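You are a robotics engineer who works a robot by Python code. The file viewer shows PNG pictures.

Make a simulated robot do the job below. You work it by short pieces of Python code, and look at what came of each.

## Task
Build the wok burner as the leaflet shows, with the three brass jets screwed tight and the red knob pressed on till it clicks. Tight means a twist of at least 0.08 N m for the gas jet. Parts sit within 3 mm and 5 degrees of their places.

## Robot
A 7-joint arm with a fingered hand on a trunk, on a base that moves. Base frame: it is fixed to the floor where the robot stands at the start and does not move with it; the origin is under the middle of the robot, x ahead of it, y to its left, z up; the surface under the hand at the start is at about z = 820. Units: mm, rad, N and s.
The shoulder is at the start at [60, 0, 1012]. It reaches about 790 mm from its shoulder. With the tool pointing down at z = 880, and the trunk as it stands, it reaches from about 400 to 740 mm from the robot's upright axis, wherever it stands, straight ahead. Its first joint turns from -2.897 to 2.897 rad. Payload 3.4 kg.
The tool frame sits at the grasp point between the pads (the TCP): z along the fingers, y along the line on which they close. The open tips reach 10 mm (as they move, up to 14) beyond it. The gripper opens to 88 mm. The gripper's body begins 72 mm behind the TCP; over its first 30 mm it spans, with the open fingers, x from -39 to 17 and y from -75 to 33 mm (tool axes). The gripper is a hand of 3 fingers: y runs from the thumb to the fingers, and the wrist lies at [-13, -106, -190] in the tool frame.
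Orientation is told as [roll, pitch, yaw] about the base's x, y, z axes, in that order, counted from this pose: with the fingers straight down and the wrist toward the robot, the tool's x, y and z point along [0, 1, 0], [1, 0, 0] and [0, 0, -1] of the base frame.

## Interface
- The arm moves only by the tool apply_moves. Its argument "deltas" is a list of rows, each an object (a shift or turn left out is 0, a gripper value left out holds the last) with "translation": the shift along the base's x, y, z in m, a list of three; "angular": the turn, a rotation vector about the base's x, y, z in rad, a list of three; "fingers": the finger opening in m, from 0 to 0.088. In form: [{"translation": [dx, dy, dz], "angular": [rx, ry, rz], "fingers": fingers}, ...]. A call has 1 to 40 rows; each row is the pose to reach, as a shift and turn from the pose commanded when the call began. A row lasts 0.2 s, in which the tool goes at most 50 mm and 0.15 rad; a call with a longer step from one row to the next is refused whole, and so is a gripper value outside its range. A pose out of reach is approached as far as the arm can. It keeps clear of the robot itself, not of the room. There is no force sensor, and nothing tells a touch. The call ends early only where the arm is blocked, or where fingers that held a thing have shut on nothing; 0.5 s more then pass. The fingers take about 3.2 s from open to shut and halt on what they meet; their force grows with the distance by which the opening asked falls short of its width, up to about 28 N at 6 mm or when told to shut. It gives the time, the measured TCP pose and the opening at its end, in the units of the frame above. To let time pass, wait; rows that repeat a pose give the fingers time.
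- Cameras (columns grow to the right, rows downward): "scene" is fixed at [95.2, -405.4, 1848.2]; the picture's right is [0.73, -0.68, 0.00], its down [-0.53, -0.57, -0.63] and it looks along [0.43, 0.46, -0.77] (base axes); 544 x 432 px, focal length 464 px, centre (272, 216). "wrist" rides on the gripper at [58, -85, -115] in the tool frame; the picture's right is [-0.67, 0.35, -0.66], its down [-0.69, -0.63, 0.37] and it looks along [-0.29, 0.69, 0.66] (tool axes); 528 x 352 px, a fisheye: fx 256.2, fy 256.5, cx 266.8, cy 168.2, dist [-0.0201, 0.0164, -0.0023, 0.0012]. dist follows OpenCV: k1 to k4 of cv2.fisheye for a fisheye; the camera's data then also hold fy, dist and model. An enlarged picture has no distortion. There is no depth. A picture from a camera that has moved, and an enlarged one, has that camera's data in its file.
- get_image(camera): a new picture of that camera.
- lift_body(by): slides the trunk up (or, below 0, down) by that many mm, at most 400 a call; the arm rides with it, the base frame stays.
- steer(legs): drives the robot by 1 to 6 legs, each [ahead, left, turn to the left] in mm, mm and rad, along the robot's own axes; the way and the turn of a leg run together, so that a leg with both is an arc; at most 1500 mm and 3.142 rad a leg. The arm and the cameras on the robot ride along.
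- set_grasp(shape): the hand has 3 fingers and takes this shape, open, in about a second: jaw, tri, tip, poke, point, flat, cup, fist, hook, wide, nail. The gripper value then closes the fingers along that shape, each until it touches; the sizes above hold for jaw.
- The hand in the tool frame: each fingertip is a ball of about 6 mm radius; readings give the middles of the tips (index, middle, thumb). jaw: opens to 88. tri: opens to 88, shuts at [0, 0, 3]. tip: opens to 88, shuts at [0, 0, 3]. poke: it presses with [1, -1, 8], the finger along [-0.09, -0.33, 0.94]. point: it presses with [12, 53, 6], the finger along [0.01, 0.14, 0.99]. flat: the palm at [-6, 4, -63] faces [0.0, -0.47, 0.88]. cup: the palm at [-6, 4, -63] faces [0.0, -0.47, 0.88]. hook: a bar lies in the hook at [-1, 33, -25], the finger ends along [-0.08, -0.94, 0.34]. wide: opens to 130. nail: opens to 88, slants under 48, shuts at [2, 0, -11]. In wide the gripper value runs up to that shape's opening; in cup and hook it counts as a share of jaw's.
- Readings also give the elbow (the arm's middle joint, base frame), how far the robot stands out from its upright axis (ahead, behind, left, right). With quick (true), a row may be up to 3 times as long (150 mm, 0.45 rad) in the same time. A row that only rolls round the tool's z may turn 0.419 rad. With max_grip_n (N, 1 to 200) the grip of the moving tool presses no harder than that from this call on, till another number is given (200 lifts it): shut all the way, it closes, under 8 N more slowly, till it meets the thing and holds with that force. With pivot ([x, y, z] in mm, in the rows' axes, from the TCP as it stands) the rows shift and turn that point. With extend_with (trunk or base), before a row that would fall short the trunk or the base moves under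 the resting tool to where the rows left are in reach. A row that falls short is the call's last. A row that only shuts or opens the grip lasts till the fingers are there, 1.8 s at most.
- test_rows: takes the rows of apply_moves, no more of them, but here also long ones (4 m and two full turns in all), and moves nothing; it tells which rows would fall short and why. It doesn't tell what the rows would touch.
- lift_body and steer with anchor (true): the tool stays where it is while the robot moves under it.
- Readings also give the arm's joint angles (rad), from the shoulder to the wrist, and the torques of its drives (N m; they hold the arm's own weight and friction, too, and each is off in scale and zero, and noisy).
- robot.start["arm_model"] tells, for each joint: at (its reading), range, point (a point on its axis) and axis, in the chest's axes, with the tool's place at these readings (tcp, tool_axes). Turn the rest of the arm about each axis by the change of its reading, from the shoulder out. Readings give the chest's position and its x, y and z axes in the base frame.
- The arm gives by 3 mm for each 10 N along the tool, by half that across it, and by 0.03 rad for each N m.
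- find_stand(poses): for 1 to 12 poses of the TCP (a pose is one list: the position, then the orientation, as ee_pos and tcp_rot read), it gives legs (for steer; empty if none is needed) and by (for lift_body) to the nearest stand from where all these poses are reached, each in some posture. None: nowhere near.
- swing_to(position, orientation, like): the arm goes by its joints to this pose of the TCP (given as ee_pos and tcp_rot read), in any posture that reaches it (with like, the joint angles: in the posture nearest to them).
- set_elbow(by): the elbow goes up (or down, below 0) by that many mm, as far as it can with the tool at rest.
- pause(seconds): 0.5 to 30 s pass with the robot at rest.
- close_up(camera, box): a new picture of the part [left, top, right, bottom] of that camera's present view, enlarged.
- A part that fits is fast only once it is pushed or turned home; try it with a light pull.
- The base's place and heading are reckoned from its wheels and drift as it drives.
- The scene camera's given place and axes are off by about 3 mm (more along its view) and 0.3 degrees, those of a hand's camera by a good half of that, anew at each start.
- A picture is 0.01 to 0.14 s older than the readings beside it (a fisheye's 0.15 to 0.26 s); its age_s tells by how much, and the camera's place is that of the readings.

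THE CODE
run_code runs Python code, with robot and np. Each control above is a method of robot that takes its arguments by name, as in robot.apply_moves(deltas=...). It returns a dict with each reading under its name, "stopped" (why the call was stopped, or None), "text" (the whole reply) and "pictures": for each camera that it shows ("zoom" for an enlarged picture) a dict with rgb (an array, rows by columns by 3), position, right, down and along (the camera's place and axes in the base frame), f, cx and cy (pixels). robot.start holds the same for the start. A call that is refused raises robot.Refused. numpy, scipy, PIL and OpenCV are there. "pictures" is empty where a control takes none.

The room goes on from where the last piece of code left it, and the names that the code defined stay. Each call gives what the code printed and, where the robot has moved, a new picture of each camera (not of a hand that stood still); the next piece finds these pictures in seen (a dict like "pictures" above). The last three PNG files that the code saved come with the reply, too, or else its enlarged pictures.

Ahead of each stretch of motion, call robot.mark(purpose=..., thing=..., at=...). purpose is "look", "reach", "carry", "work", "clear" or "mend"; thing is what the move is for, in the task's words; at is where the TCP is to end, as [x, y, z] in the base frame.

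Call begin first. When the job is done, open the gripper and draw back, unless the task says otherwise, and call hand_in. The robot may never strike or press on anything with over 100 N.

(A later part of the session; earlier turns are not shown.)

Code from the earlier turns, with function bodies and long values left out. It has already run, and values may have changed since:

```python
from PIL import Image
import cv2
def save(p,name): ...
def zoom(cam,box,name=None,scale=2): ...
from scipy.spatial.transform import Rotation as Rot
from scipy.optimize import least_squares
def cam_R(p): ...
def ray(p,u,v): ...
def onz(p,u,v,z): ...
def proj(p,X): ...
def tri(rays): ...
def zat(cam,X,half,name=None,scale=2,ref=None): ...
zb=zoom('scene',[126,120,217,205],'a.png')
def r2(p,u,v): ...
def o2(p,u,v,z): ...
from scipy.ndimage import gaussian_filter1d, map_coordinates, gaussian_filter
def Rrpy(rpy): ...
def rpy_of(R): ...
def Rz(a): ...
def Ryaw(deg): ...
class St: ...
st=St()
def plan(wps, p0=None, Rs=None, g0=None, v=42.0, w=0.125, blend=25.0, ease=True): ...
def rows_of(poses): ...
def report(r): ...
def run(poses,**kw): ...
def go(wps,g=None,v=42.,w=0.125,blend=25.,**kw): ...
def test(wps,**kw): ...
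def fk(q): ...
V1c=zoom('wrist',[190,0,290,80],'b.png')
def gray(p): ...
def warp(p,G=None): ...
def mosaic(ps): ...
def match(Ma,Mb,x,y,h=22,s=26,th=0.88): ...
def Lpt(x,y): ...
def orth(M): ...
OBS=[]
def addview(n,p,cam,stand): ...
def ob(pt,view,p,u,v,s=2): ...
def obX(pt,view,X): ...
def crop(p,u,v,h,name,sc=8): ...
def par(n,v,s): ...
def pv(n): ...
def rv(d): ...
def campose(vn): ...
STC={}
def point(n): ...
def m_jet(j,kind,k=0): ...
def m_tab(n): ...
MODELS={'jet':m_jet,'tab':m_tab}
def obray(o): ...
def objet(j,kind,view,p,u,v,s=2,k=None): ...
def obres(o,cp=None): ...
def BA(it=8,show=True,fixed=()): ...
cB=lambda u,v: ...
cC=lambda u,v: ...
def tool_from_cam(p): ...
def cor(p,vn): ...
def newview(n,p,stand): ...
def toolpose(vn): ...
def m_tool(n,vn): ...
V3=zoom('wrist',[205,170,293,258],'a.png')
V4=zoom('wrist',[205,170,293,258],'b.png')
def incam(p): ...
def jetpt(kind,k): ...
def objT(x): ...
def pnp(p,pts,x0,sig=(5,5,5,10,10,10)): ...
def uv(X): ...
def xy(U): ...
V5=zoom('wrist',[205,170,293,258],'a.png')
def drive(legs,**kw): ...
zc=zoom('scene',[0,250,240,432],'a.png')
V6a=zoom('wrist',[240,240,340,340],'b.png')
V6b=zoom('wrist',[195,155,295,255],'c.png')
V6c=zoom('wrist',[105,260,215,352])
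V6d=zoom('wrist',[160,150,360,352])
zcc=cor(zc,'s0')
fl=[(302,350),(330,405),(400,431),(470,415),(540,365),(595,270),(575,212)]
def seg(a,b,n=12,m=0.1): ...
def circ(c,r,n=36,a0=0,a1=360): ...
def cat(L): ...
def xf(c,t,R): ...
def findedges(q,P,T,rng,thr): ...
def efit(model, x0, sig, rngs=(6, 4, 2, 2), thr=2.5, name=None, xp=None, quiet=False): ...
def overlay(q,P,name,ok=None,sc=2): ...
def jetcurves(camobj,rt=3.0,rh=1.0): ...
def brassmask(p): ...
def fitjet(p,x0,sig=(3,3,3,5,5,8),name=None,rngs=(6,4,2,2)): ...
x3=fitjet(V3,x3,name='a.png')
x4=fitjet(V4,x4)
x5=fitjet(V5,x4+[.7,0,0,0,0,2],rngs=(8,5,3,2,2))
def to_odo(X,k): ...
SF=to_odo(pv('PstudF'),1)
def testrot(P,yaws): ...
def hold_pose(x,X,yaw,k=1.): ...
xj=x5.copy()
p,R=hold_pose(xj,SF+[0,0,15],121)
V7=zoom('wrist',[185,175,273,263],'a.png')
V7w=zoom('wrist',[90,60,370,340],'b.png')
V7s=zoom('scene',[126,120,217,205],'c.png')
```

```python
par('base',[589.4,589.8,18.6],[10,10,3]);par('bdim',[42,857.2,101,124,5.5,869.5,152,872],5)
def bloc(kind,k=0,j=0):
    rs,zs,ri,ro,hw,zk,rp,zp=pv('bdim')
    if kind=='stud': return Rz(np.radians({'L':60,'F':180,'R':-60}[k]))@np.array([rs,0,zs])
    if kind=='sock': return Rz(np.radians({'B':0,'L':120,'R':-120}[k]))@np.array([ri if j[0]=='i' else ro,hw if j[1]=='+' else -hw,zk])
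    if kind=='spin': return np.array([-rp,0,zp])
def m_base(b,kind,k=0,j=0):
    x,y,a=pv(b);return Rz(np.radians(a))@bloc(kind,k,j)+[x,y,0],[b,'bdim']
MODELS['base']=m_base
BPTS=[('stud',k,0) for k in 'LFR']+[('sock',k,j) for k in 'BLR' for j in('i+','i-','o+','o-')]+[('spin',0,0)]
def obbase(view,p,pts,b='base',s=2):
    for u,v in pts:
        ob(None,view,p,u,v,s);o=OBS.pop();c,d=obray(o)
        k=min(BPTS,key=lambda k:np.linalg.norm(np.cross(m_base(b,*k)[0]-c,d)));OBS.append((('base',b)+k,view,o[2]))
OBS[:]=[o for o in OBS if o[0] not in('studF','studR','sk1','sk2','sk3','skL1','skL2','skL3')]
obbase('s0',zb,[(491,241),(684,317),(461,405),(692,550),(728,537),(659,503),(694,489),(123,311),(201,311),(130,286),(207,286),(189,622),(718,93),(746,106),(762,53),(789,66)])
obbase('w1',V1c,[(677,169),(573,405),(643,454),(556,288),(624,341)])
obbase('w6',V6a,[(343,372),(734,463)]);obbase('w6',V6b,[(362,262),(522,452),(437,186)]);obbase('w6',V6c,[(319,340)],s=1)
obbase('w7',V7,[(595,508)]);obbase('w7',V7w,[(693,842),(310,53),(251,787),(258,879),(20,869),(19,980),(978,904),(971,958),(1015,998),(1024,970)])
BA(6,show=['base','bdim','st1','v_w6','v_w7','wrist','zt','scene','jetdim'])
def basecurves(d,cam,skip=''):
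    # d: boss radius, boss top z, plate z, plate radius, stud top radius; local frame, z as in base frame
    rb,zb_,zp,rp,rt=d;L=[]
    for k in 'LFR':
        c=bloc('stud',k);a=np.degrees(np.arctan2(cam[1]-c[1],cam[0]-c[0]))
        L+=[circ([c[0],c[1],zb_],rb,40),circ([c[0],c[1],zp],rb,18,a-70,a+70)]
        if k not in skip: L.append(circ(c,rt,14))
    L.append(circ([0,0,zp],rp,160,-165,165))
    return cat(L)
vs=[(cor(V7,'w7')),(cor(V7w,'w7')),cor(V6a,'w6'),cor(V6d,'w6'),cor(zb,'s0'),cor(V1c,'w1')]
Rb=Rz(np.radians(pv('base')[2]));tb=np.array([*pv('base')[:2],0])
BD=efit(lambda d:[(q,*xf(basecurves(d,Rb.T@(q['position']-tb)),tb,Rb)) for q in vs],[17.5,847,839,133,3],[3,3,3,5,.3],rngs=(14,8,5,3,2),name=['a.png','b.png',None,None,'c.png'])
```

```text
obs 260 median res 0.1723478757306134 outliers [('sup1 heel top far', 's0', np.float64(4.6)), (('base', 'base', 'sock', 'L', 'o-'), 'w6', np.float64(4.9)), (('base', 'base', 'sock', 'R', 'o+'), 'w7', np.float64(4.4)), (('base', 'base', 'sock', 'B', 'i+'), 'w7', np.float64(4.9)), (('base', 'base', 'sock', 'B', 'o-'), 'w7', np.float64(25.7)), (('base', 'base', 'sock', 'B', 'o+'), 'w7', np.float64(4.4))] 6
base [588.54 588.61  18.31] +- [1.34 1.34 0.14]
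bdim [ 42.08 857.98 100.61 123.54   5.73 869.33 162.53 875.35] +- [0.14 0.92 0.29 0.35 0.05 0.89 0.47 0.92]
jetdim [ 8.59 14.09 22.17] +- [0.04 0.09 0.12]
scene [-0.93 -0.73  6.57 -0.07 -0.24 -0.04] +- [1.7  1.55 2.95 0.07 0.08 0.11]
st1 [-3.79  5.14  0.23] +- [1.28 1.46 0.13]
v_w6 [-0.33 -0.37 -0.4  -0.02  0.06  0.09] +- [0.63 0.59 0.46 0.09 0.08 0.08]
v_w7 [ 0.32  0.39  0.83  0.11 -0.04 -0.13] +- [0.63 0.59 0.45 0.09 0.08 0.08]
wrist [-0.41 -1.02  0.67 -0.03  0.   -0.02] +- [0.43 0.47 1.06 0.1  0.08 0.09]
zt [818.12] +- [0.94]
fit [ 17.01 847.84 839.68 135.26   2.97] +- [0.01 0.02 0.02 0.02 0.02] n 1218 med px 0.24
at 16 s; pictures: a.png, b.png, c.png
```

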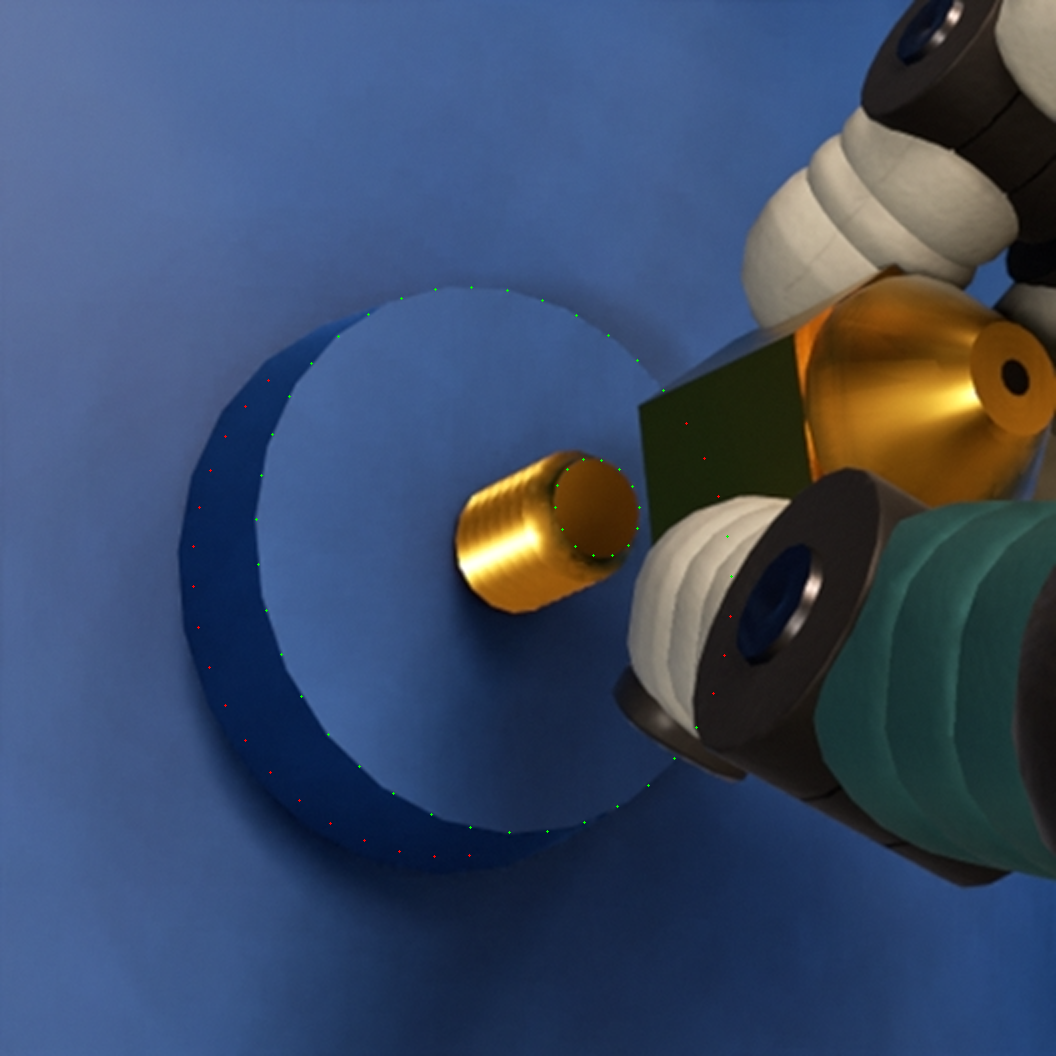

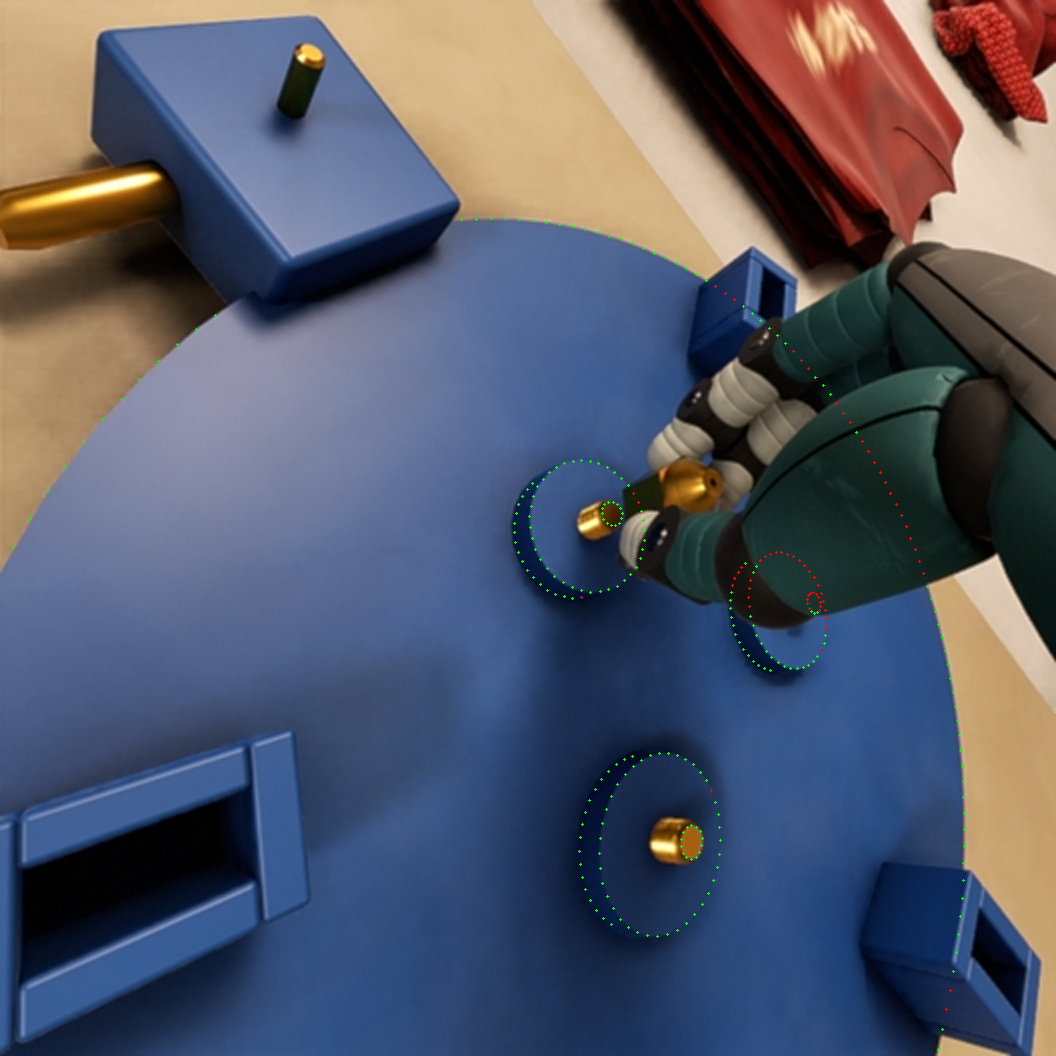

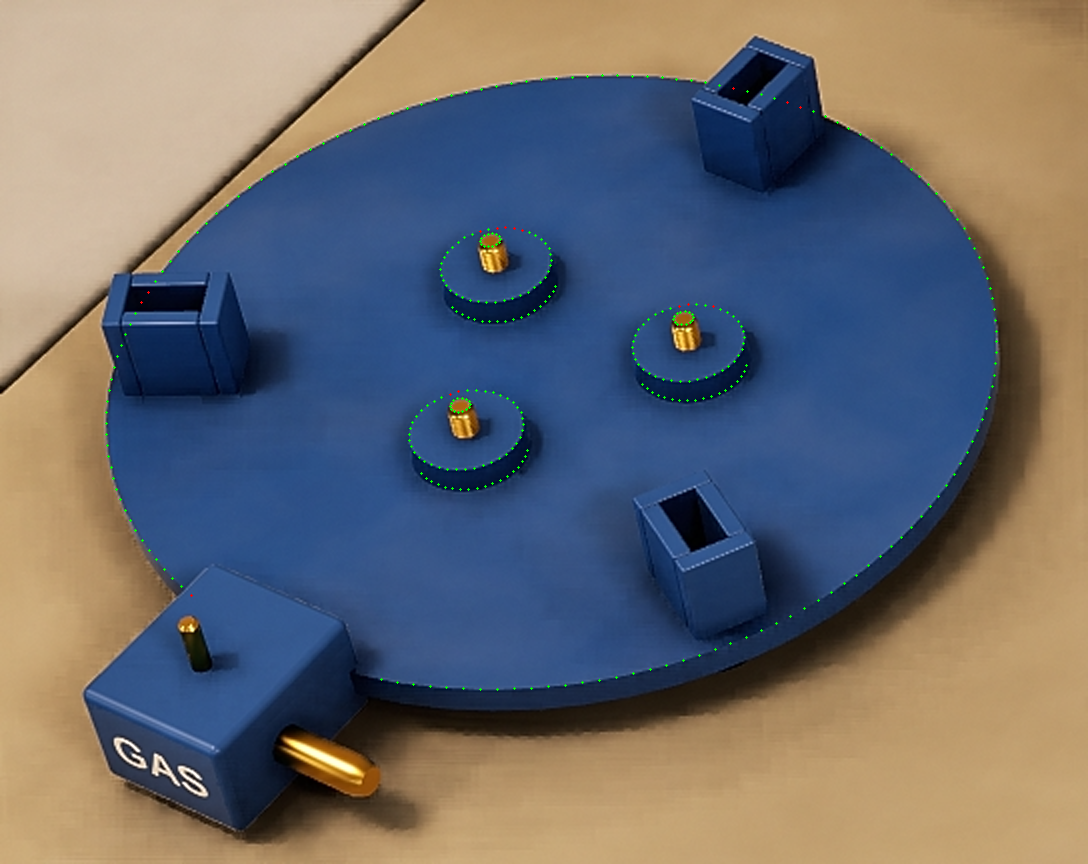

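```python
OBS[:]=[o for o in OBS if np.linalg.norm(obres(o))<20]
def basecurves(d,cam,skip=''):
    rb,zb_,zp,rp,rt,zbb=d;L=[]
    for k in 'LFR':
        c=bloc('stud',k);a=np.degrees(np.arctan2(cam[1]-c[1],cam[0]-c[0]))
        L+=[circ([c[0],c[1],zb_],rb,60),circ([c[0],c[1],zbb],rb,18,a-70,a+70)]
        if k not in skip: L.append(circ(c,rt,14))
    L.append(circ([0,0,zp],rp,160,-165,165))
    return cat(L)
BD=efit(lambda d:[(q,*xf(basecurves(d,Rb.T@(q['position']-tb)),tb,Rb)) for q in vs],list(BD[:5])+[838],[3,3,3,5,.3,2],rngs=(5,3,2))
st.stand=1;st.skip=''
def wbase(k): return Rz(np.radians(pv('base')[2]))@bloc(*k)+[*pv('base')[:2],0]
def to_world(X,k=None):
    k=st.stand if k is None else k;s=pv(f'st{k}');return rv([0,0,s[2]])@(np.array(X)-STC[k])+STC[k]+[s[0],s[1],0]
def Qw(): return rv([0,0,pv(f'st{st.stand}')[2]])
def placed(p,tp,tR):
    q=incam(p);q['position']=tp+tR@q['position']
    for k in('right','down','along'): q[k]=tR@q[k]
    return q
def guess(p):
    pc,Rc=tool_from_cam(p);return to_world((pc+np.array(st.last['ee_pos'])+st.p)/3),Qw()@orth(Rc+Rrpy(st.last['tcp_rot']))
def locate(pics,name=None,rngs=(14,8,5,3,2),d0=(0,0,0),extra=None):
    tp,tR=guess(pics[0]);Rb=Rz(np.radians(pv('base')[2]));tb=np.array([*pv('base')[:2],0])
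    C=basecurves(BD,Rb.T@(placed(pics[0],tp,tR)['position']-tb),st.skip);C=xf(C,tb,Rb)
    if extra is not None: C=cat([C,extra])
    wide=[p for p in pics if p['f']<900]
    x=np.r_[d0,0,0,0.]
    if wide: x=efit(lambda x:[(placed(p,tp+x[:3],rv(x[3:])@tR),*C) for p in wide],x,[4,4,2,.1,.1,.3],rngs=(8,4,2),quiet=True)
    x=efit(lambda x:[(placed(p,tp+x[:3],rv(x[3:])@tR),*C) for p in pics],x,[4,4,2,.1,.1,.3],rngs=(5,3,2) if wide else rngs,name=name,xp=np.zeros(6))
    st.tp,st.tR=tp+x[:3],rv(x[3:])@tR;st.off=st.tp-to_world(st.p);print('true tool',st.tp,'minus cmd',st.off,'rot',np.degrees(Rot.from_matrix(st.tR@(Qw()@st.R).T).as_rotvec()));return st.tp,st.tR
tp,tR=locate([V7,V7w]);print(toolpose('w7')[0])
V7j=zoom('wrist',[205,170,293,258])
def brassmask(p):
    h=cv2.cvtColor(np.asarray(p['rgb']).astype(np.uint8),cv2.COLOR_RGB2HSV);m=(((h[...,0]<28)&(h[...,0]>5)&(h[...,1]>190))|((h[...,0]>=20)&(h[...,0]<65)&(h[...,1]>110))).astype(np.uint8)
    return cv2.dilate(cv2.erode(m,np.ones((3,3),np.uint8)),np.ones((9,9),np.uint8))>0
xj=fitjet(V7j,x5,name='a.png',rngs=(5,3,2,2))
def relstud(x,k):
    t,Ro=objT(x);d=st.tp+st.tR@t-wbase(('stud',k));z=st.tR@Ro[:,2];a=st.tR@Ro[:,0]
    print('foot minus stud top',d,'tilt',np.degrees(z[:2]),'flat az',round(np.degrees(np.arctan2(a[1],a[0])),1));return d
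d=relstud(xj,'F')
t,Ro=objT(xj);H=tp+tR@(t+Ro@jetpt('hole',0));print(proj(cor(V7s,'s0'),H)*2,proj(cor(V7s,'s0'),wbase(('stud','F')))*2)
crop(V7s,228,185,45,'b.png',10)
```

```text
fit [ 16.99 847.83 839.72 135.26   2.97 838.44] +- [0.01 0.02 0.02 0.02 0.02 0.05] n 1456 med px 0.22
fit [ 0.8   0.82  0.35  0.09 -0.03 -0.04] +- [0.03 0.04 0.06 0.04 0.04 0.04] n 368 med px 0.19
true tool [552.65 574.77 881.52] minus cmd [ 1.05  0.52 -0.05] rot [-0.13  0.08 -0.02]
[552.63 574.84 881.38]
fit [ 0.48  1.3   9.71 -0.4   0.89  7.46  2.99  0.95] +- [0.11 0.19 0.28 0.18 0.21 0.37 0.02 0.04] n 83 med px 0.15
foot minus stud top [ 2.65  0.2  13.87] tilt [1.1  0.77] flat az 128.7
[445.37 310.41] [460.27 405.33]
at 16 s; pictures: a.png, b.png
```

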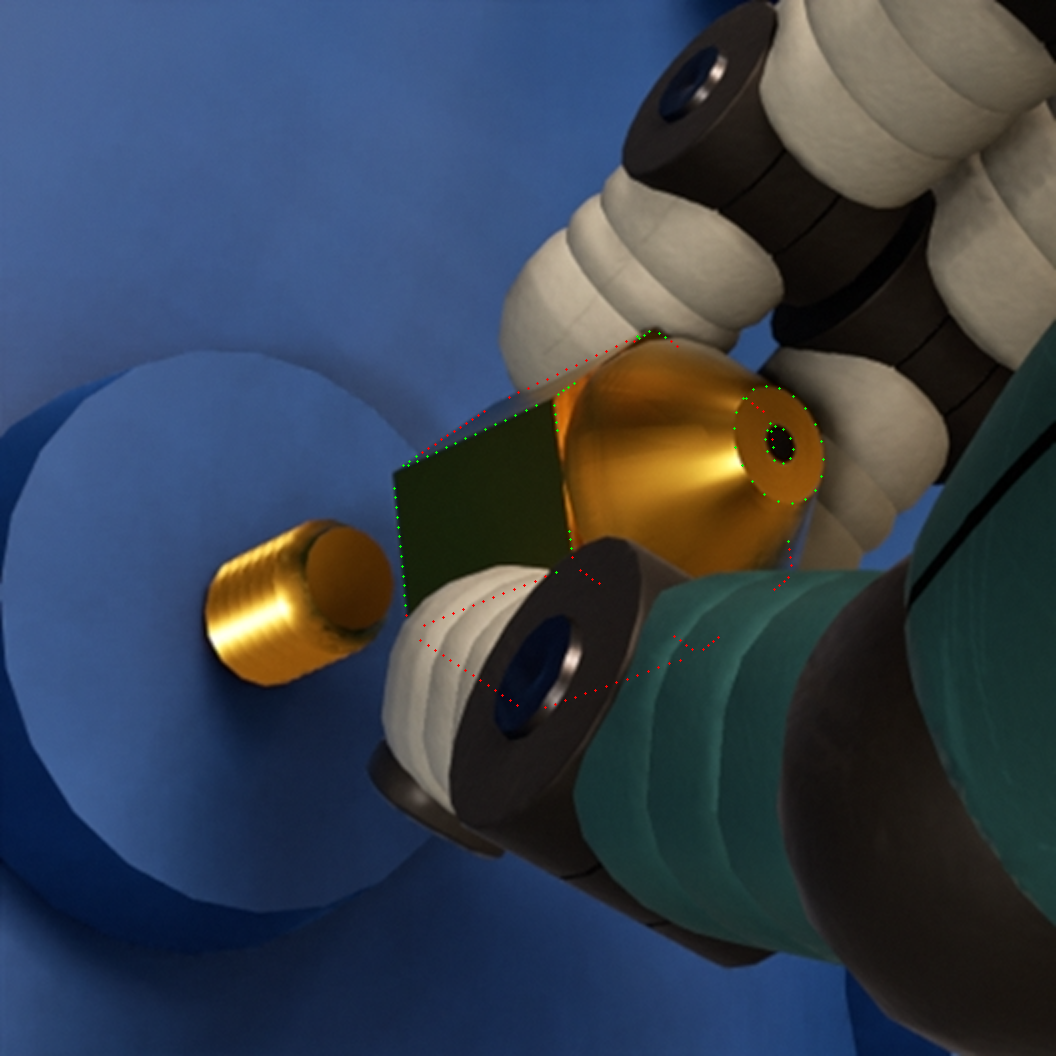

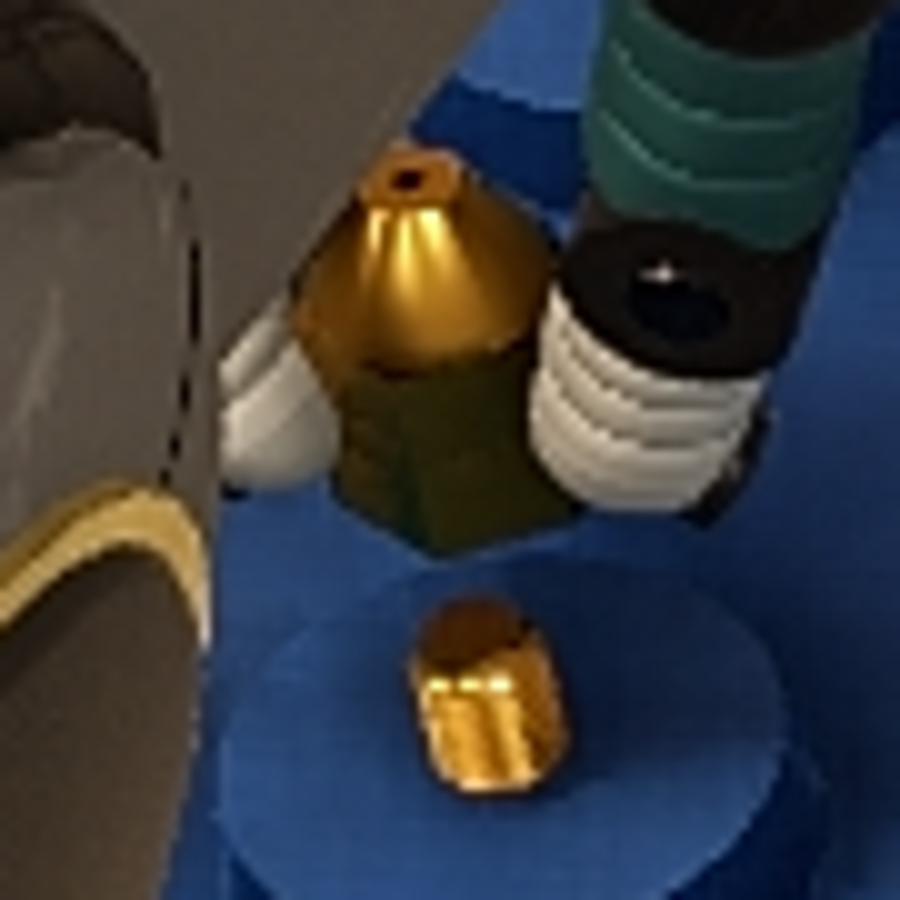

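```python
import time
def shots(n=None,w=None):
    return zoom('wrist',[198,172,286,260],n),zoom('wrist',[90,60,370,340],w)
A,B=shots();tp,tR=locate([A,B]);print(tool_from_cam(A)[0],tool_from_cam(V7)[0],A['age_s'])
xj=fitjet(A,xj,rngs=(4,3,2,2));d=relstud(xj,'F')
t,Ro=objT(xj);H=tp+tR@(t+Ro@jetpt('hole',0));print(proj(cor(V7s,'s0'),H)*2)
S=zoom('scene',[126,120,217,205]);crop(S,228,185,45,'b.png',10)
```

```text
fit [ 0.86  0.81  0.35  0.09 -0.01 -0.02] +- [0.03 0.04 0.06 0.04 0.04 0.04] n 368 med px 0.22
true tool [552.71 574.76 881.52] minus cmd [ 1.11  0.52 -0.05] rot [-0.13  0.11 -0.01]
[555.81 569.14 880.35] [555.81 569.14 880.35] 0.247
fit [ 0.52  1.42  9.82 -0.36  0.76  7.72  2.99  0.94] +- [0.1  0.19 0.27 0.18 0.18 0.35 0.02 0.03] n 80 med px 0.13
foot minus stud top [ 2.61  0.28 13.76] tilt [1.23 0.68] flat az 128.9
[445.37 310.61]
at 16 s; pictures: b.png
```

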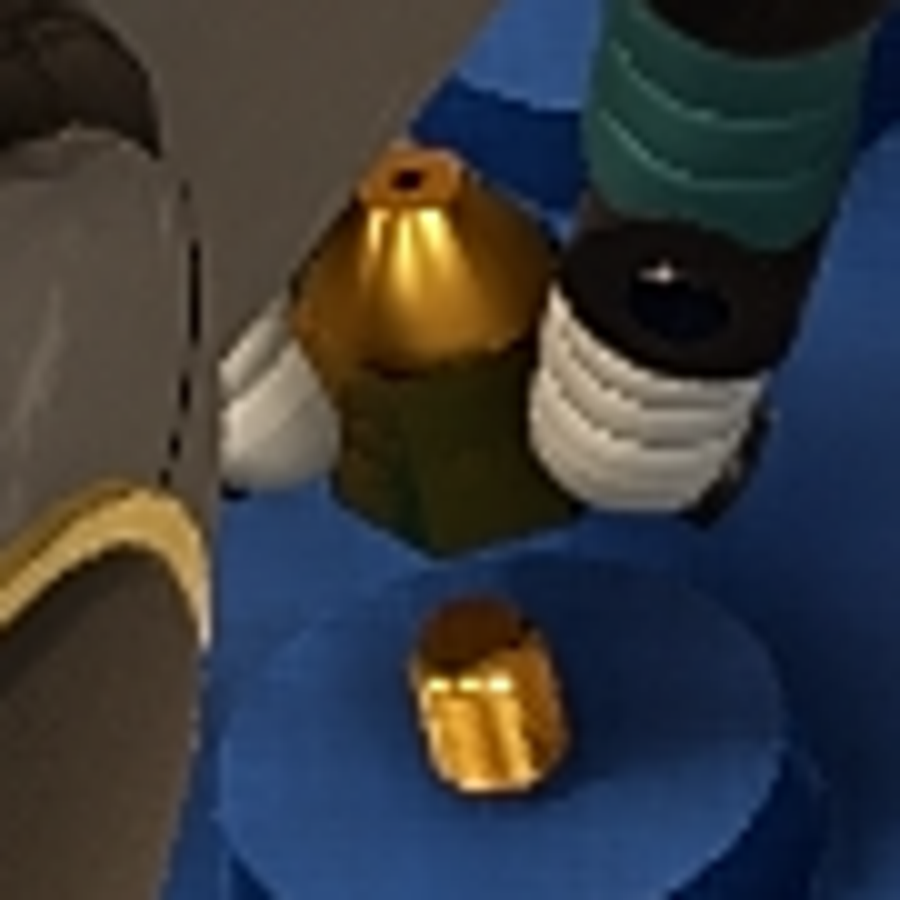

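```python
def settle(s=0.5):
    r=robot.pause(seconds=s);st.last=r;return r
settle()
A,B=shots();tp,tR=locate([A,B]);print(tool_from_cam(A)[0],A['age_s'],st.last['ee_pos'])
xj=fitjet(A,xj,rngs=(4,3,2,2));d=relstud(xj,'F')
t,Ro=objT(xj);H=tp+tR@(t+Ro@jetpt('hole',0));print(proj(cor(V7s,'s0'),H)*2)
S=zoom('scene',[126,120,217,205]);crop(S,228,185,45,'b.png',10)
```

```text
fit [ 1.31  0.11 -2.01  0.02 -0.04  0.3 ] +- [0.03 0.04 0.06 0.04 0.04 0.04] n 357 med px 0.22
true tool [553.11 574.06 879.27] minus cmd [ 1.5  -0.18 -2.3 ] rot [-0.2   0.07  0.25]
[555.74 569.14 880.56] 0.222 [555.6, 568.3, 881.7]
fit [ 0.51  1.32  9.96 -0.19  1.08  7.87  2.98  0.95] +- [0.09 0.17 0.25 0.17 0.19 0.36 0.02 0.04] n 83 med px 0.14
foot minus stud top [ 3.05 -0.52 11.37] tilt [1.17 1.12] flat az 129.4
[449.32 317.05]
at 17 s; pictures: scene, wrist, b.png
```

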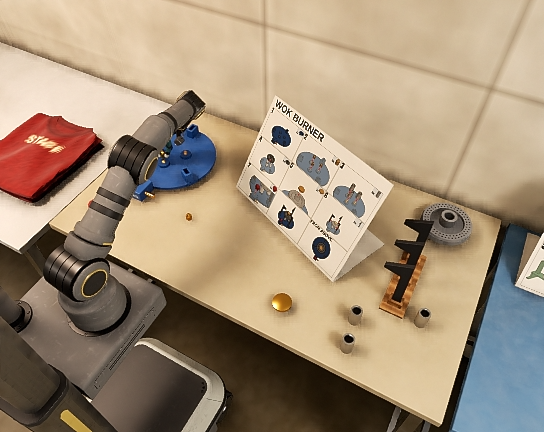

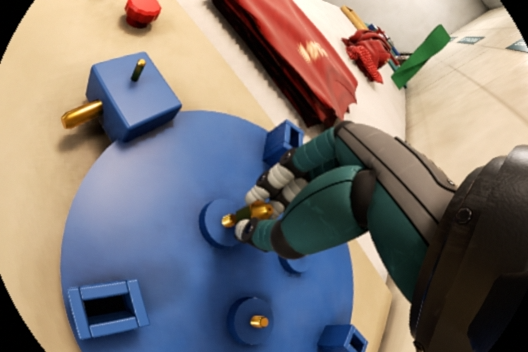

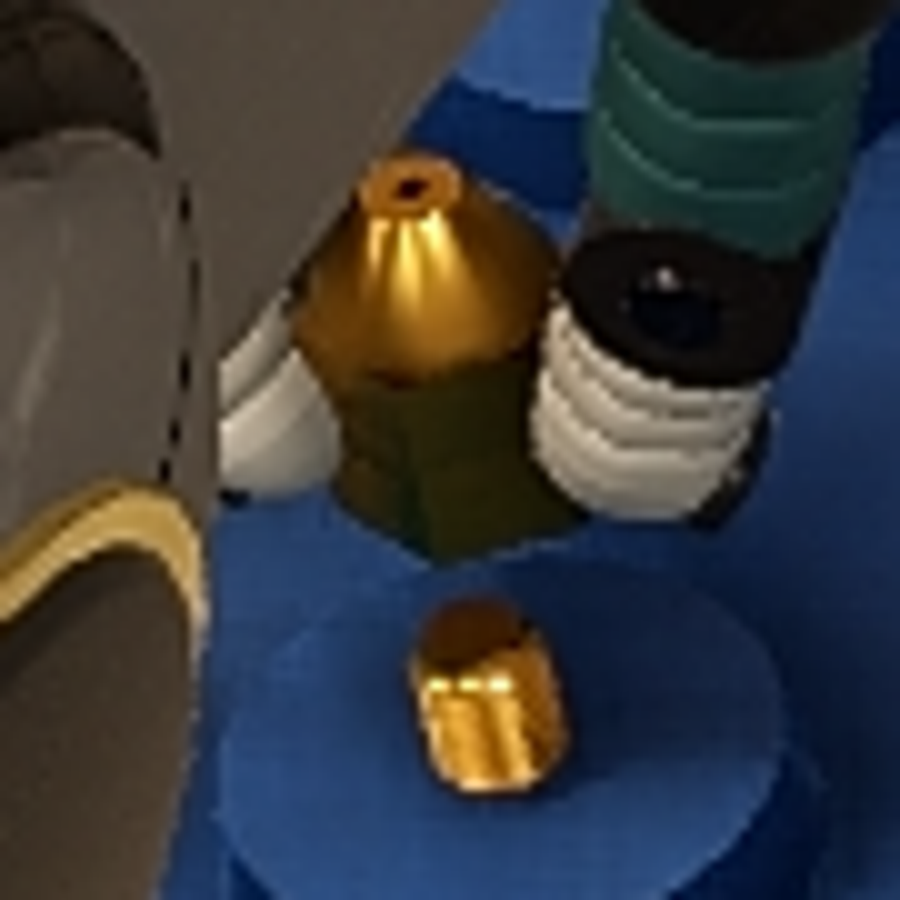

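```python
def guess(p):
    pc,Rc=tool_from_cam(p);return to_world((pc+np.array(st.last['ee_pos'])+st.p)/3)+[0,0,-1.8],Qw()@orth(Rc+Rrpy(st.last['tcp_rot']))
def shift(dw): return st.p+Qw().T@np.array(dw,float)
def check(k,n='a.png',sc=None):
    global xj,A,B
    settle();A,B=shots(n);locate([A,B]);xj=fitjet(A,xj,rngs=(8,5,3,2,2));return relstud(xj,k)
r=go([(shift(-d+[0,0,6]),None,None),(shift(-d+[0,0,0.6]),None,None)],v=5,blend=2)
d=check('F')
```

```text
t 18.1 stop None pos [553.4, 568.2, 871.6] err [ 1.07 -1.49  0.8 ] rpy [  1.83  -0.8  120.84] rerr [-0.18  0.16 -0.15] g 6.3
   q [0.098, 0.894, 0.387, 1.133, 0.379, 1.25, -1.763] tau [-0.18, -14.01, 1.11, -4.51, 0.38, 0.22, 0.14] tips [[4.3, 12.3, 2.8], [-8.6, 9.5, 4.4], [0.0, -9.9, 2.4]]
fit [ 0.55  0.56  0.17  0.05 -0.02  0.29] +- [0.03 0.04 0.06 0.04 0.04 0.04] n 343 med px 0.2
true tool [549.48 574.43 869.15] minus cmd [ 0.93 -0.33 -1.66] rot [-0.18  0.08  0.24]
fit [ 0.49  1.35  9.98 -0.21  1.07  7.9   2.98  0.95] +- [0.11 0.2  0.3  0.19 0.21 0.35 0.02 0.04] n 82 med px 0.15
foot minus stud top [-0.57 -0.11  1.22] tilt [1.16 1.08] flat az 129.4
at 19 s; pictures: scene, wrist, a.png
```

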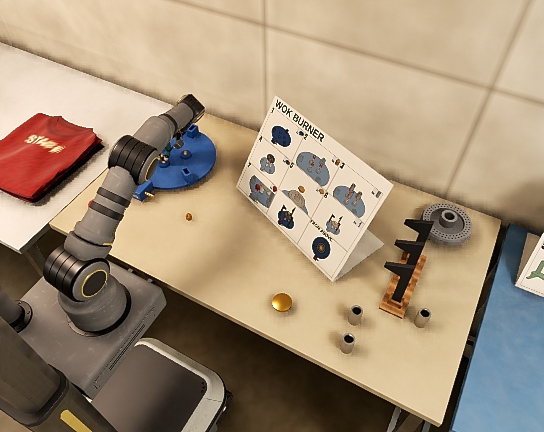

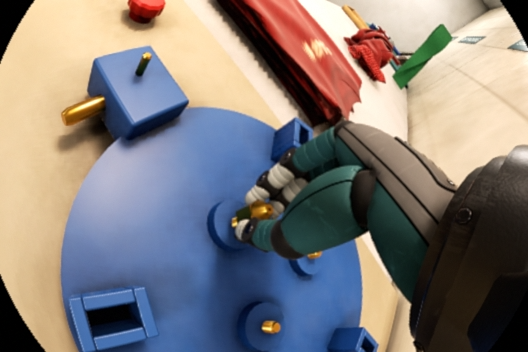

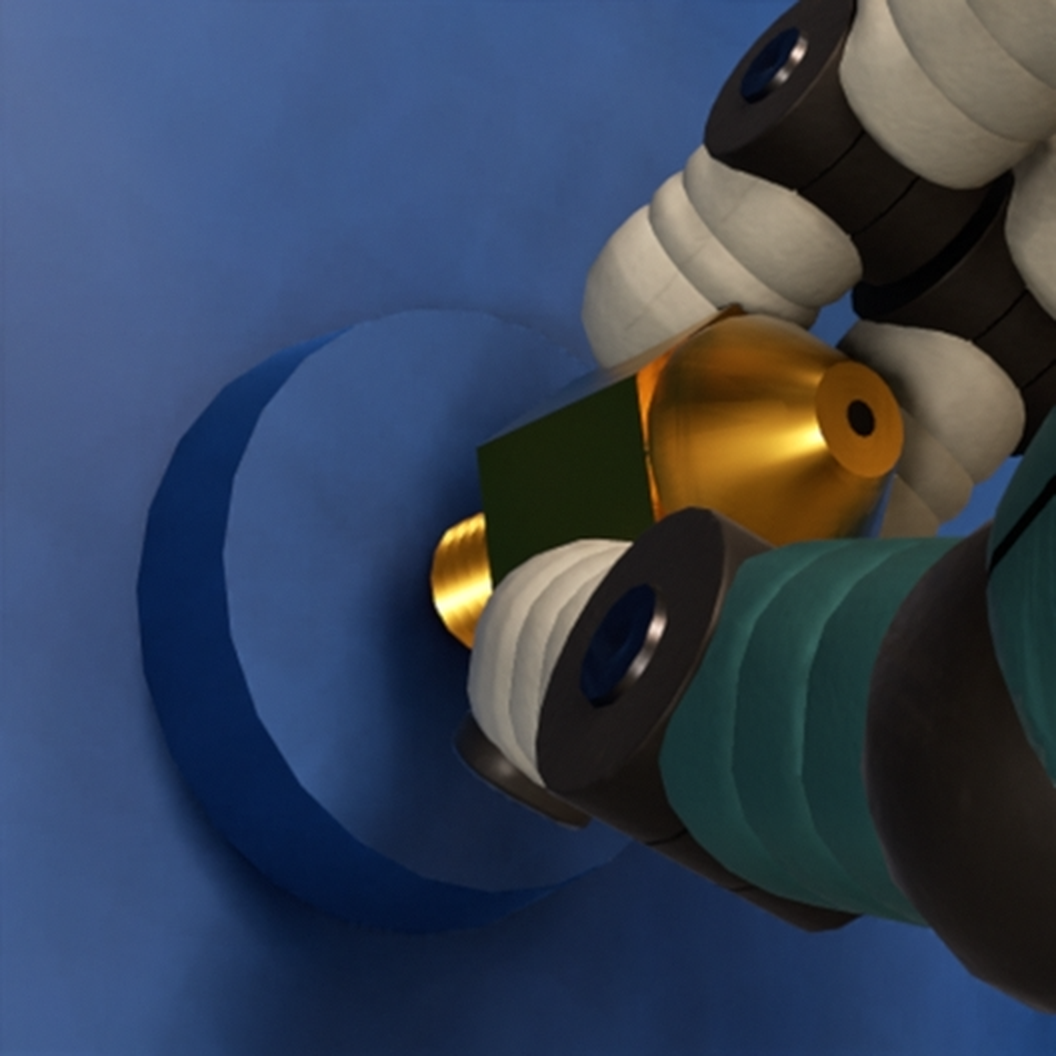

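```python
st.skip='F'
r=go([(shift([0.45,0.1,-1.2]),None,None),(shift([0.45,0.1,-6.5]),None,None)],v=2.5,blend=0.5)
d=check('F')
```

```text
t 20.0 stop None pos [554.7, 570.2, 865.2] err [1.92 0.41 0.9 ] rpy [  1.83  -0.8  120.84] rerr [-0.18  0.16 -0.15] g 6.3
   q [0.096, 0.908, 0.386, 1.133, 0.375, 1.239, -1.768] tau [-0.9, -14.17, 1.95, -4.37, 0.69, 0.17, 0.11] tips [[4.5, 11.1, 3.0], [-8.6, 9.5, 4.4], [0.3, -11.6, 3.6]]
fit [-0.15  0.34 -0.77 -0.01  0.04  0.26] +- [0.02 0.04 0.05 0.04 0.04 0.04] n 328 med px 0.22
true tool [549.91 574.98 862.03] minus cmd [ 0.91  0.11 -2.28] rot [-0.19  0.05  0.25]
fit [ 2.77 -2.66  5.34 -0.57  3.13  8.81  2.79  1.11] +- [0.12 0.2  0.3  0.18 0.25 0.42 0.04 0.05] n 61 med px 0.22
foot minus stud top [ 0.17 -4.16 -1.24] tilt [-0.25  2.65] flat az 130.4
at 21 s; pictures: scene, wrist, a.png
```

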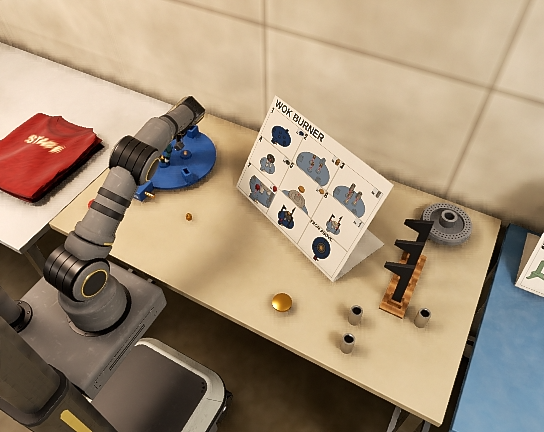

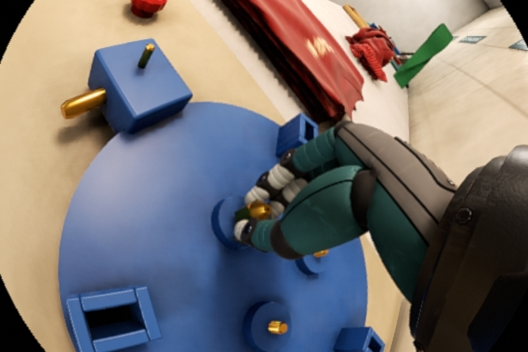

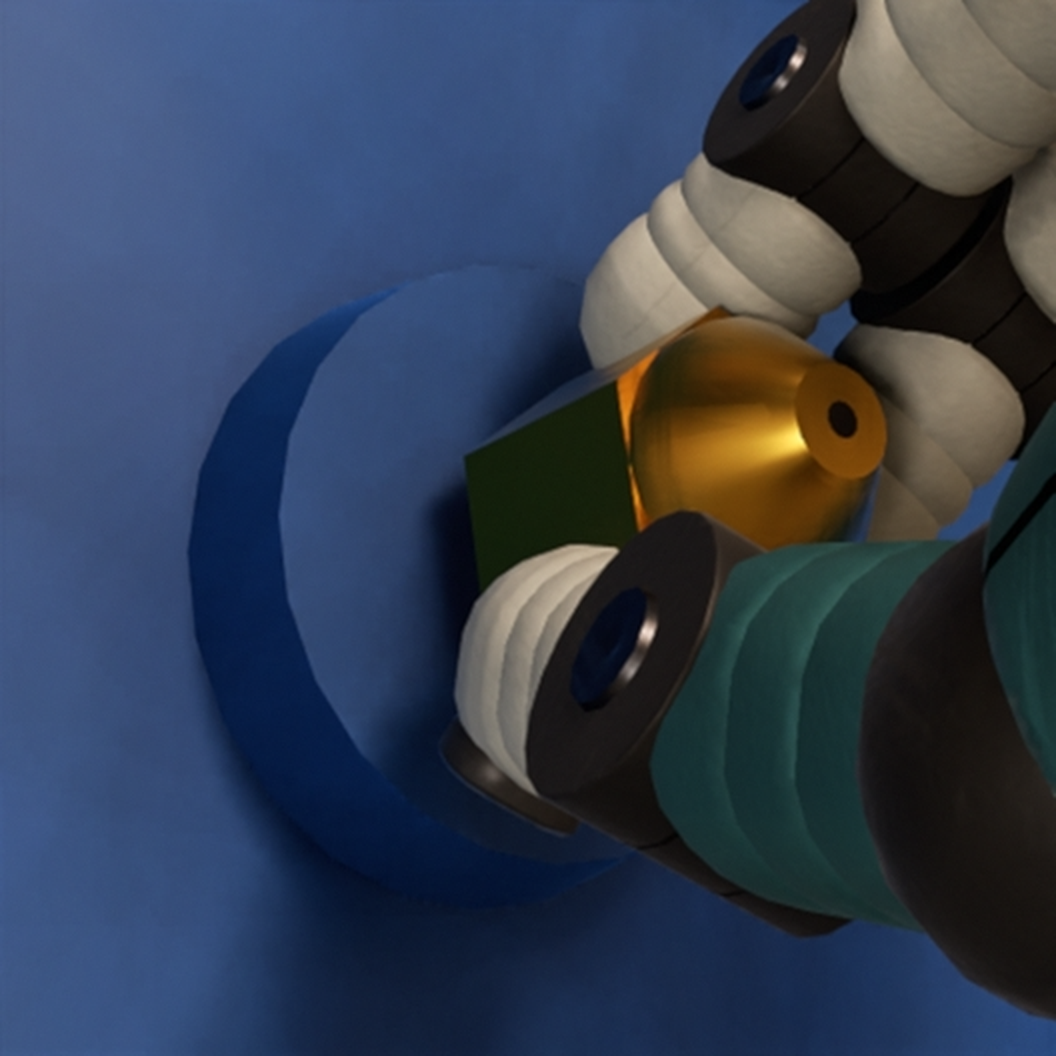

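```python
def findhole(p,near,R=40):
    g=gray(p);g=np.log(g+10);s=p['f']/1540*3.2
    D=gaussian_filter(g,2.2*s)-gaussian_filter(g,s)
    yy,xx=np.mgrid[:g.shape[0],:g.shape[1]];ring=np.min([np.roll(gaussian_filter(g,1.5),(int(4.5*s*np.sin(a)),int(4.5*s*np.cos(a))),(0,1)) for a in np.arange(8)*np.pi/4],0)-gaussian_filter(g,s)
    D=np.where(np.hypot(xx-near[0],yy-near[1])<R,np.minimum(ring,2*D),-9);j,i=np.unravel_index(D.argmax(),D.shape)
    m=(np.hypot(xx-i,yy-j)<3.6*s)&(g<g[j,i]+0.5*ring[j,i]);return np.array([xx[m].mean()+.5,yy[m].mean()+.5])
def fitjet2(p,x0,name=None):
    q=incam(p);t,R=objT(x0);H=t+R@jetpt('hole',0);h=findhole(p,proj(q,H));o,dd=ray(q,*h);x=np.array(x0,float)
    x[:3]+=o+dd*((H-o)@dd)-H
    x=fitjet(p,x,sig=(.3,.3,.3,3,3,5),rngs=(7,5,3));return fitjet(p,x,sig=(1,1,1,3,3,5),name=name,rngs=(3,2,2))
def onstud(k,az,name=None,p=None):
    # jet held on the stud's axis: only height and angle are free
    p=A if p is None else p;q=placed(p,st.tp,st.tR);q['mask']=brassmask(p);S_=wbase(('stud',k));h=findhole(p,proj(q,S_+[0,0,14]))
    X,e=tri([ray(q,*h),(S_,np.array([0,0,1.]))]);z0=X[2]-pv('jetdim')[2]-S_[2]
    def mod(x,co): return [(q,*xf(jetcurves(co,3,.95),S_+[x[2],x[3],x[0]],Rz(np.radians(x[1]))))]
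    def cam(a): return Rz(np.radians(a)).T@(q['position']-S_)
    best=max(np.arange(az-30,az+30,1.5),key=lambda a:findedges(*mod([z0,a,0,0],cam(a))[0],1.5,2.5)[2].sum())
    x=efit(lambda x:mod(x,cam(best)),[z0,best,0,0],[1,5,.1,.1],rngs=(3,2,2),name=name,quiet=True)
    print('on stud',k,': hole miss',round(2*e[0],2),'gap to boss by hole',round(z0+S_[2]-BD[1],2),'by edges',round(x[0]+S_[2]-BD[1],2),'flat az',round(x[1],1));return x
xj=fitjet2(A,[.49,1.35,9.98,-.21,1.07,7.9],'a.png');d=relstud(xj,'F');xs=onstud('F',129)
```

```text
fit [ 0.74  0.85 10.25 -1.63  0.65  8.97  3.    0.94] +- [0.07 0.13 0.19 0.14 0.17 0.3  0.02 0.03] n 80 med px 0.14
fit [ 0.86  0.61  9.87 -1.82  0.47  8.92  2.98  0.94] +- [0.11 0.19 0.29 0.17 0.2  0.33 0.02 0.03] n 80 med px 0.13
foot minus stud top [-0.06 -0.39 -5.78] tilt [ 0.07 -0.27] flat az 130.4
on stud F : hole miss 0.04 gap to boss by hole 3.96 by edges 3.91 flat az 130.1
at 21 s; pictures: a.png
```

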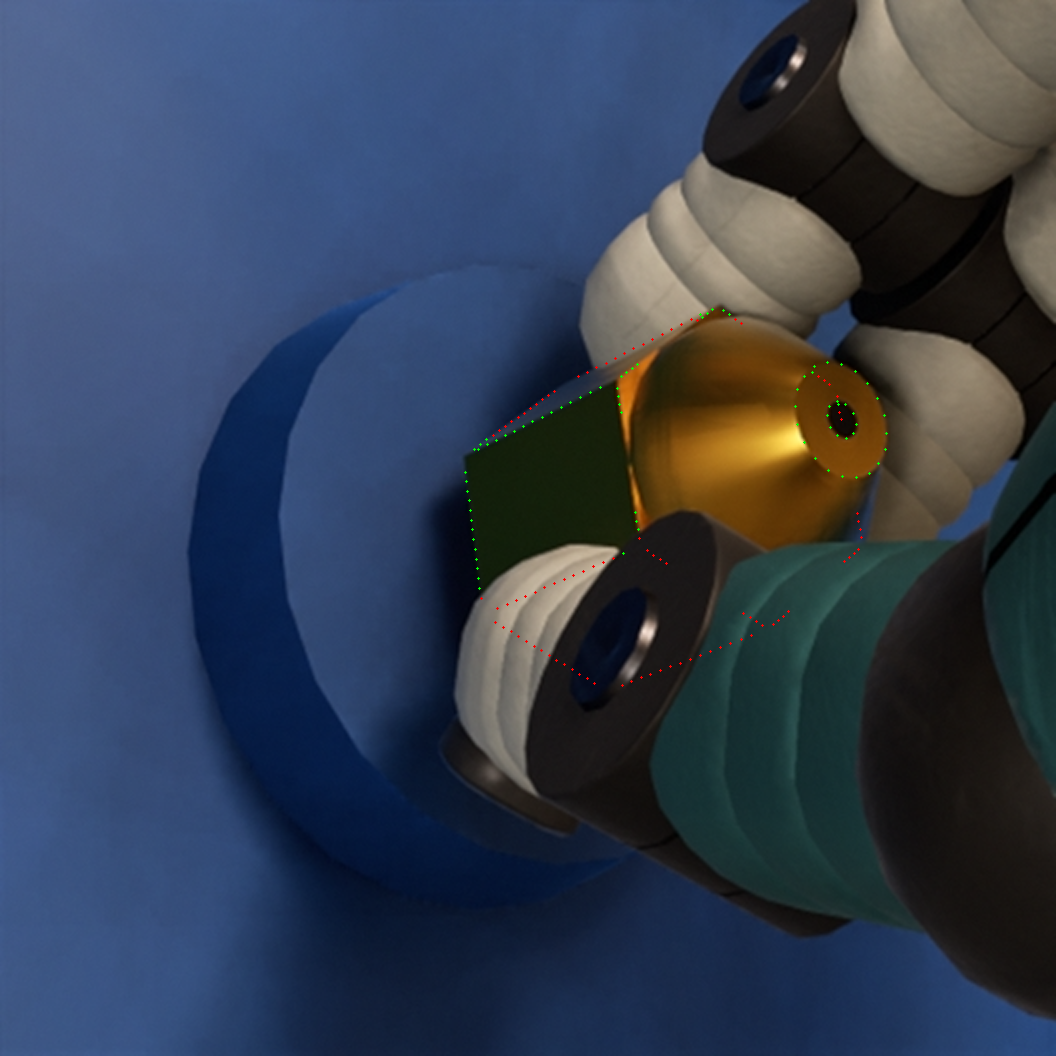

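```python
r=go([(shift([-0.1,-0.3,-2.5]),None,None)],v=2.5)
def check(k,n='a.png',free=False):
    global xj,A,B,xs
    settle();A,B=shots(n);locate([A,B])
    if free: xj=fitjet2(A,xj);return relstud(xj,k)
    xs=onstud(k,np.degrees(rpy_of(st.tR)[2])+3)
check('F')
```

```text
t 21.7 stop None pos [553.3, 568.8, 863.8] err [ 0.62 -0.69  2.  ] rpy [  1.83  -0.8  120.89] rerr [-0.18  0.16 -0.09] g 7.8
   q [0.098, 0.913, 0.386, 1.129, 0.375, 1.239, -1.77] tau [-0.24, -12.91, 1.08, -4.19, 0.34, -0.2, 0.03] tips [[4.1, 11.0, 3.3], [-8.7, 7.6, 3.1], [0.2, -9.5, 2.9]]
fit [0.28 0.85 0.26 0.06 0.   0.31] +- [0.02 0.04 0.05 0.04 0.04 0.04] n 338 med px 0.22
true tool [549.96 574.6  861.05] minus cmd [ 1.06  0.04 -0.75] rot [-0.15  0.1   0.29]
on stud F : hole miss 0.01 gap to boss by hole 3.9 by edges 3.88 flat az 130.0
at 22 s; pictures: scene, wrist, a.png
```

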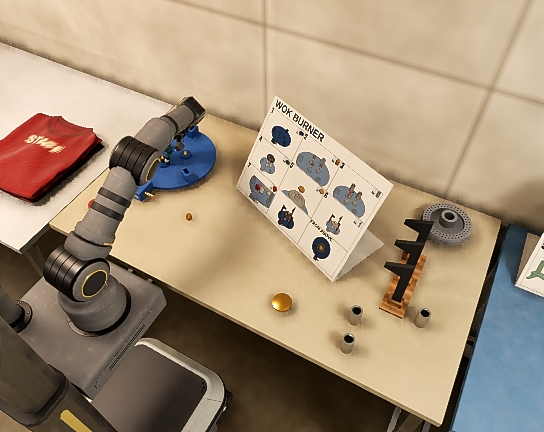

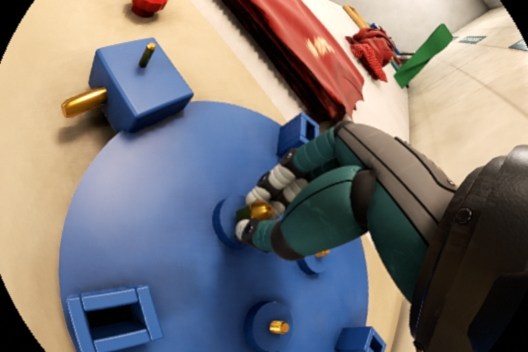

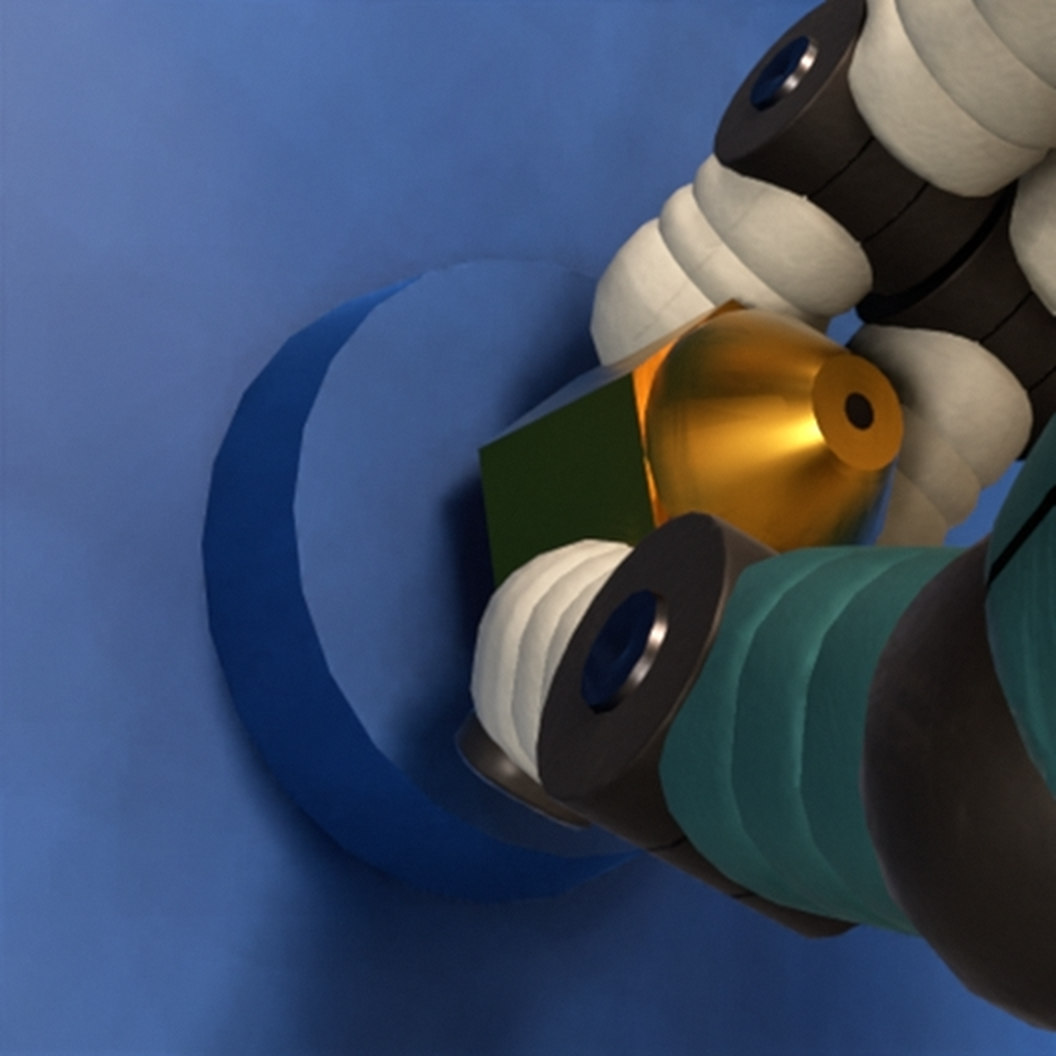

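```python
def rows_of(poses):
    rows=[];g=st.g;prev=np.zeros(3)
    for p,R,gg in poses:
        w=Rot.from_matrix(R@st.R.T).as_rotvec();n=np.linalg.norm(w)
        if n>1e-6:
            alt=w*(1-2*np.pi/n)
            if np.linalg.norm(alt-prev)<np.linalg.norm(w-prev): w=alt
        prev=w;r={'translation':((p-st.p)/1000).tolist(),'angular':w.tolist()}
        if gg is not None and abs(gg-g)>1e-6: r['fingers']=float(np.clip(gg,0,130))/1000; g=gg
        rows.append(r)
    return rows
def prof(total,step):
    n=int(np.ceil(abs(total)/step))+2;sp=np.ones(n)
    if n>=4: sp[[0,-1]]=1/3;sp[[1,-2]]=2/3
    return np.cumsum(sp)/sp.sum()
def twist(deg,piv,dz=0,step=0.14,p0=None,Rs=None,dxy=(0,0)):
    p0=st.p if p0 is None else p0;Rs=st.R if Rs is None else Rs;c=p0+Rs@np.array(piv,float)
    return [(c+Rz(np.radians(deg)*s)@(p0-c)+np.array([dxy[0],dxy[1],dz])*s,Rz(np.radians(deg)*s)@Rs,None) for s in prof(np.radians(deg),step)]
robot.mark(purpose='work',thing='brass jet',at=st.p.tolist())
r=run(twist(-179,[0.5,1.2,5],dz=-0.3))
check('F');S=zoom('scene',[126,120,217,205],'b.png')
```

```text
t 27.7 stop None pos [550.5, 570.6, 863.6] err [ 0.24 -0.4   2.1 ] rpy [  1.78  -0.86 -57.93] rerr [ 0.1  -0.14  0.09] g 6.5
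   q [-1.222, 1.267, -1.312, 1.25, 0.536, 1.311, 1.506] tau [-0.38, -12.35, -5.98, -2.12, -0.32, -0.23, 0.15] tips [[6.8, 10.5, 3.1], [-8.7, 7.6, 3.1], [0.2, -9.5, 2.9]]
fit [ 0.09  0.76  0.08 -0.01 -0.02  0.16] +- [0.02 0.04 0.06 0.05 0.04 0.04] n 301 med px 0.15
true tool [546.74 576.46 860.68] minus cmd [ 0.27  0.4  -0.82] rot [ 0.07 -0.06  0.32]
on stud F : hole miss 0.03 gap to boss by hole 3.26 by edges 3.22 flat az -43.5
at 28 s; pictures: scene, wrist, a.png, b.png
```

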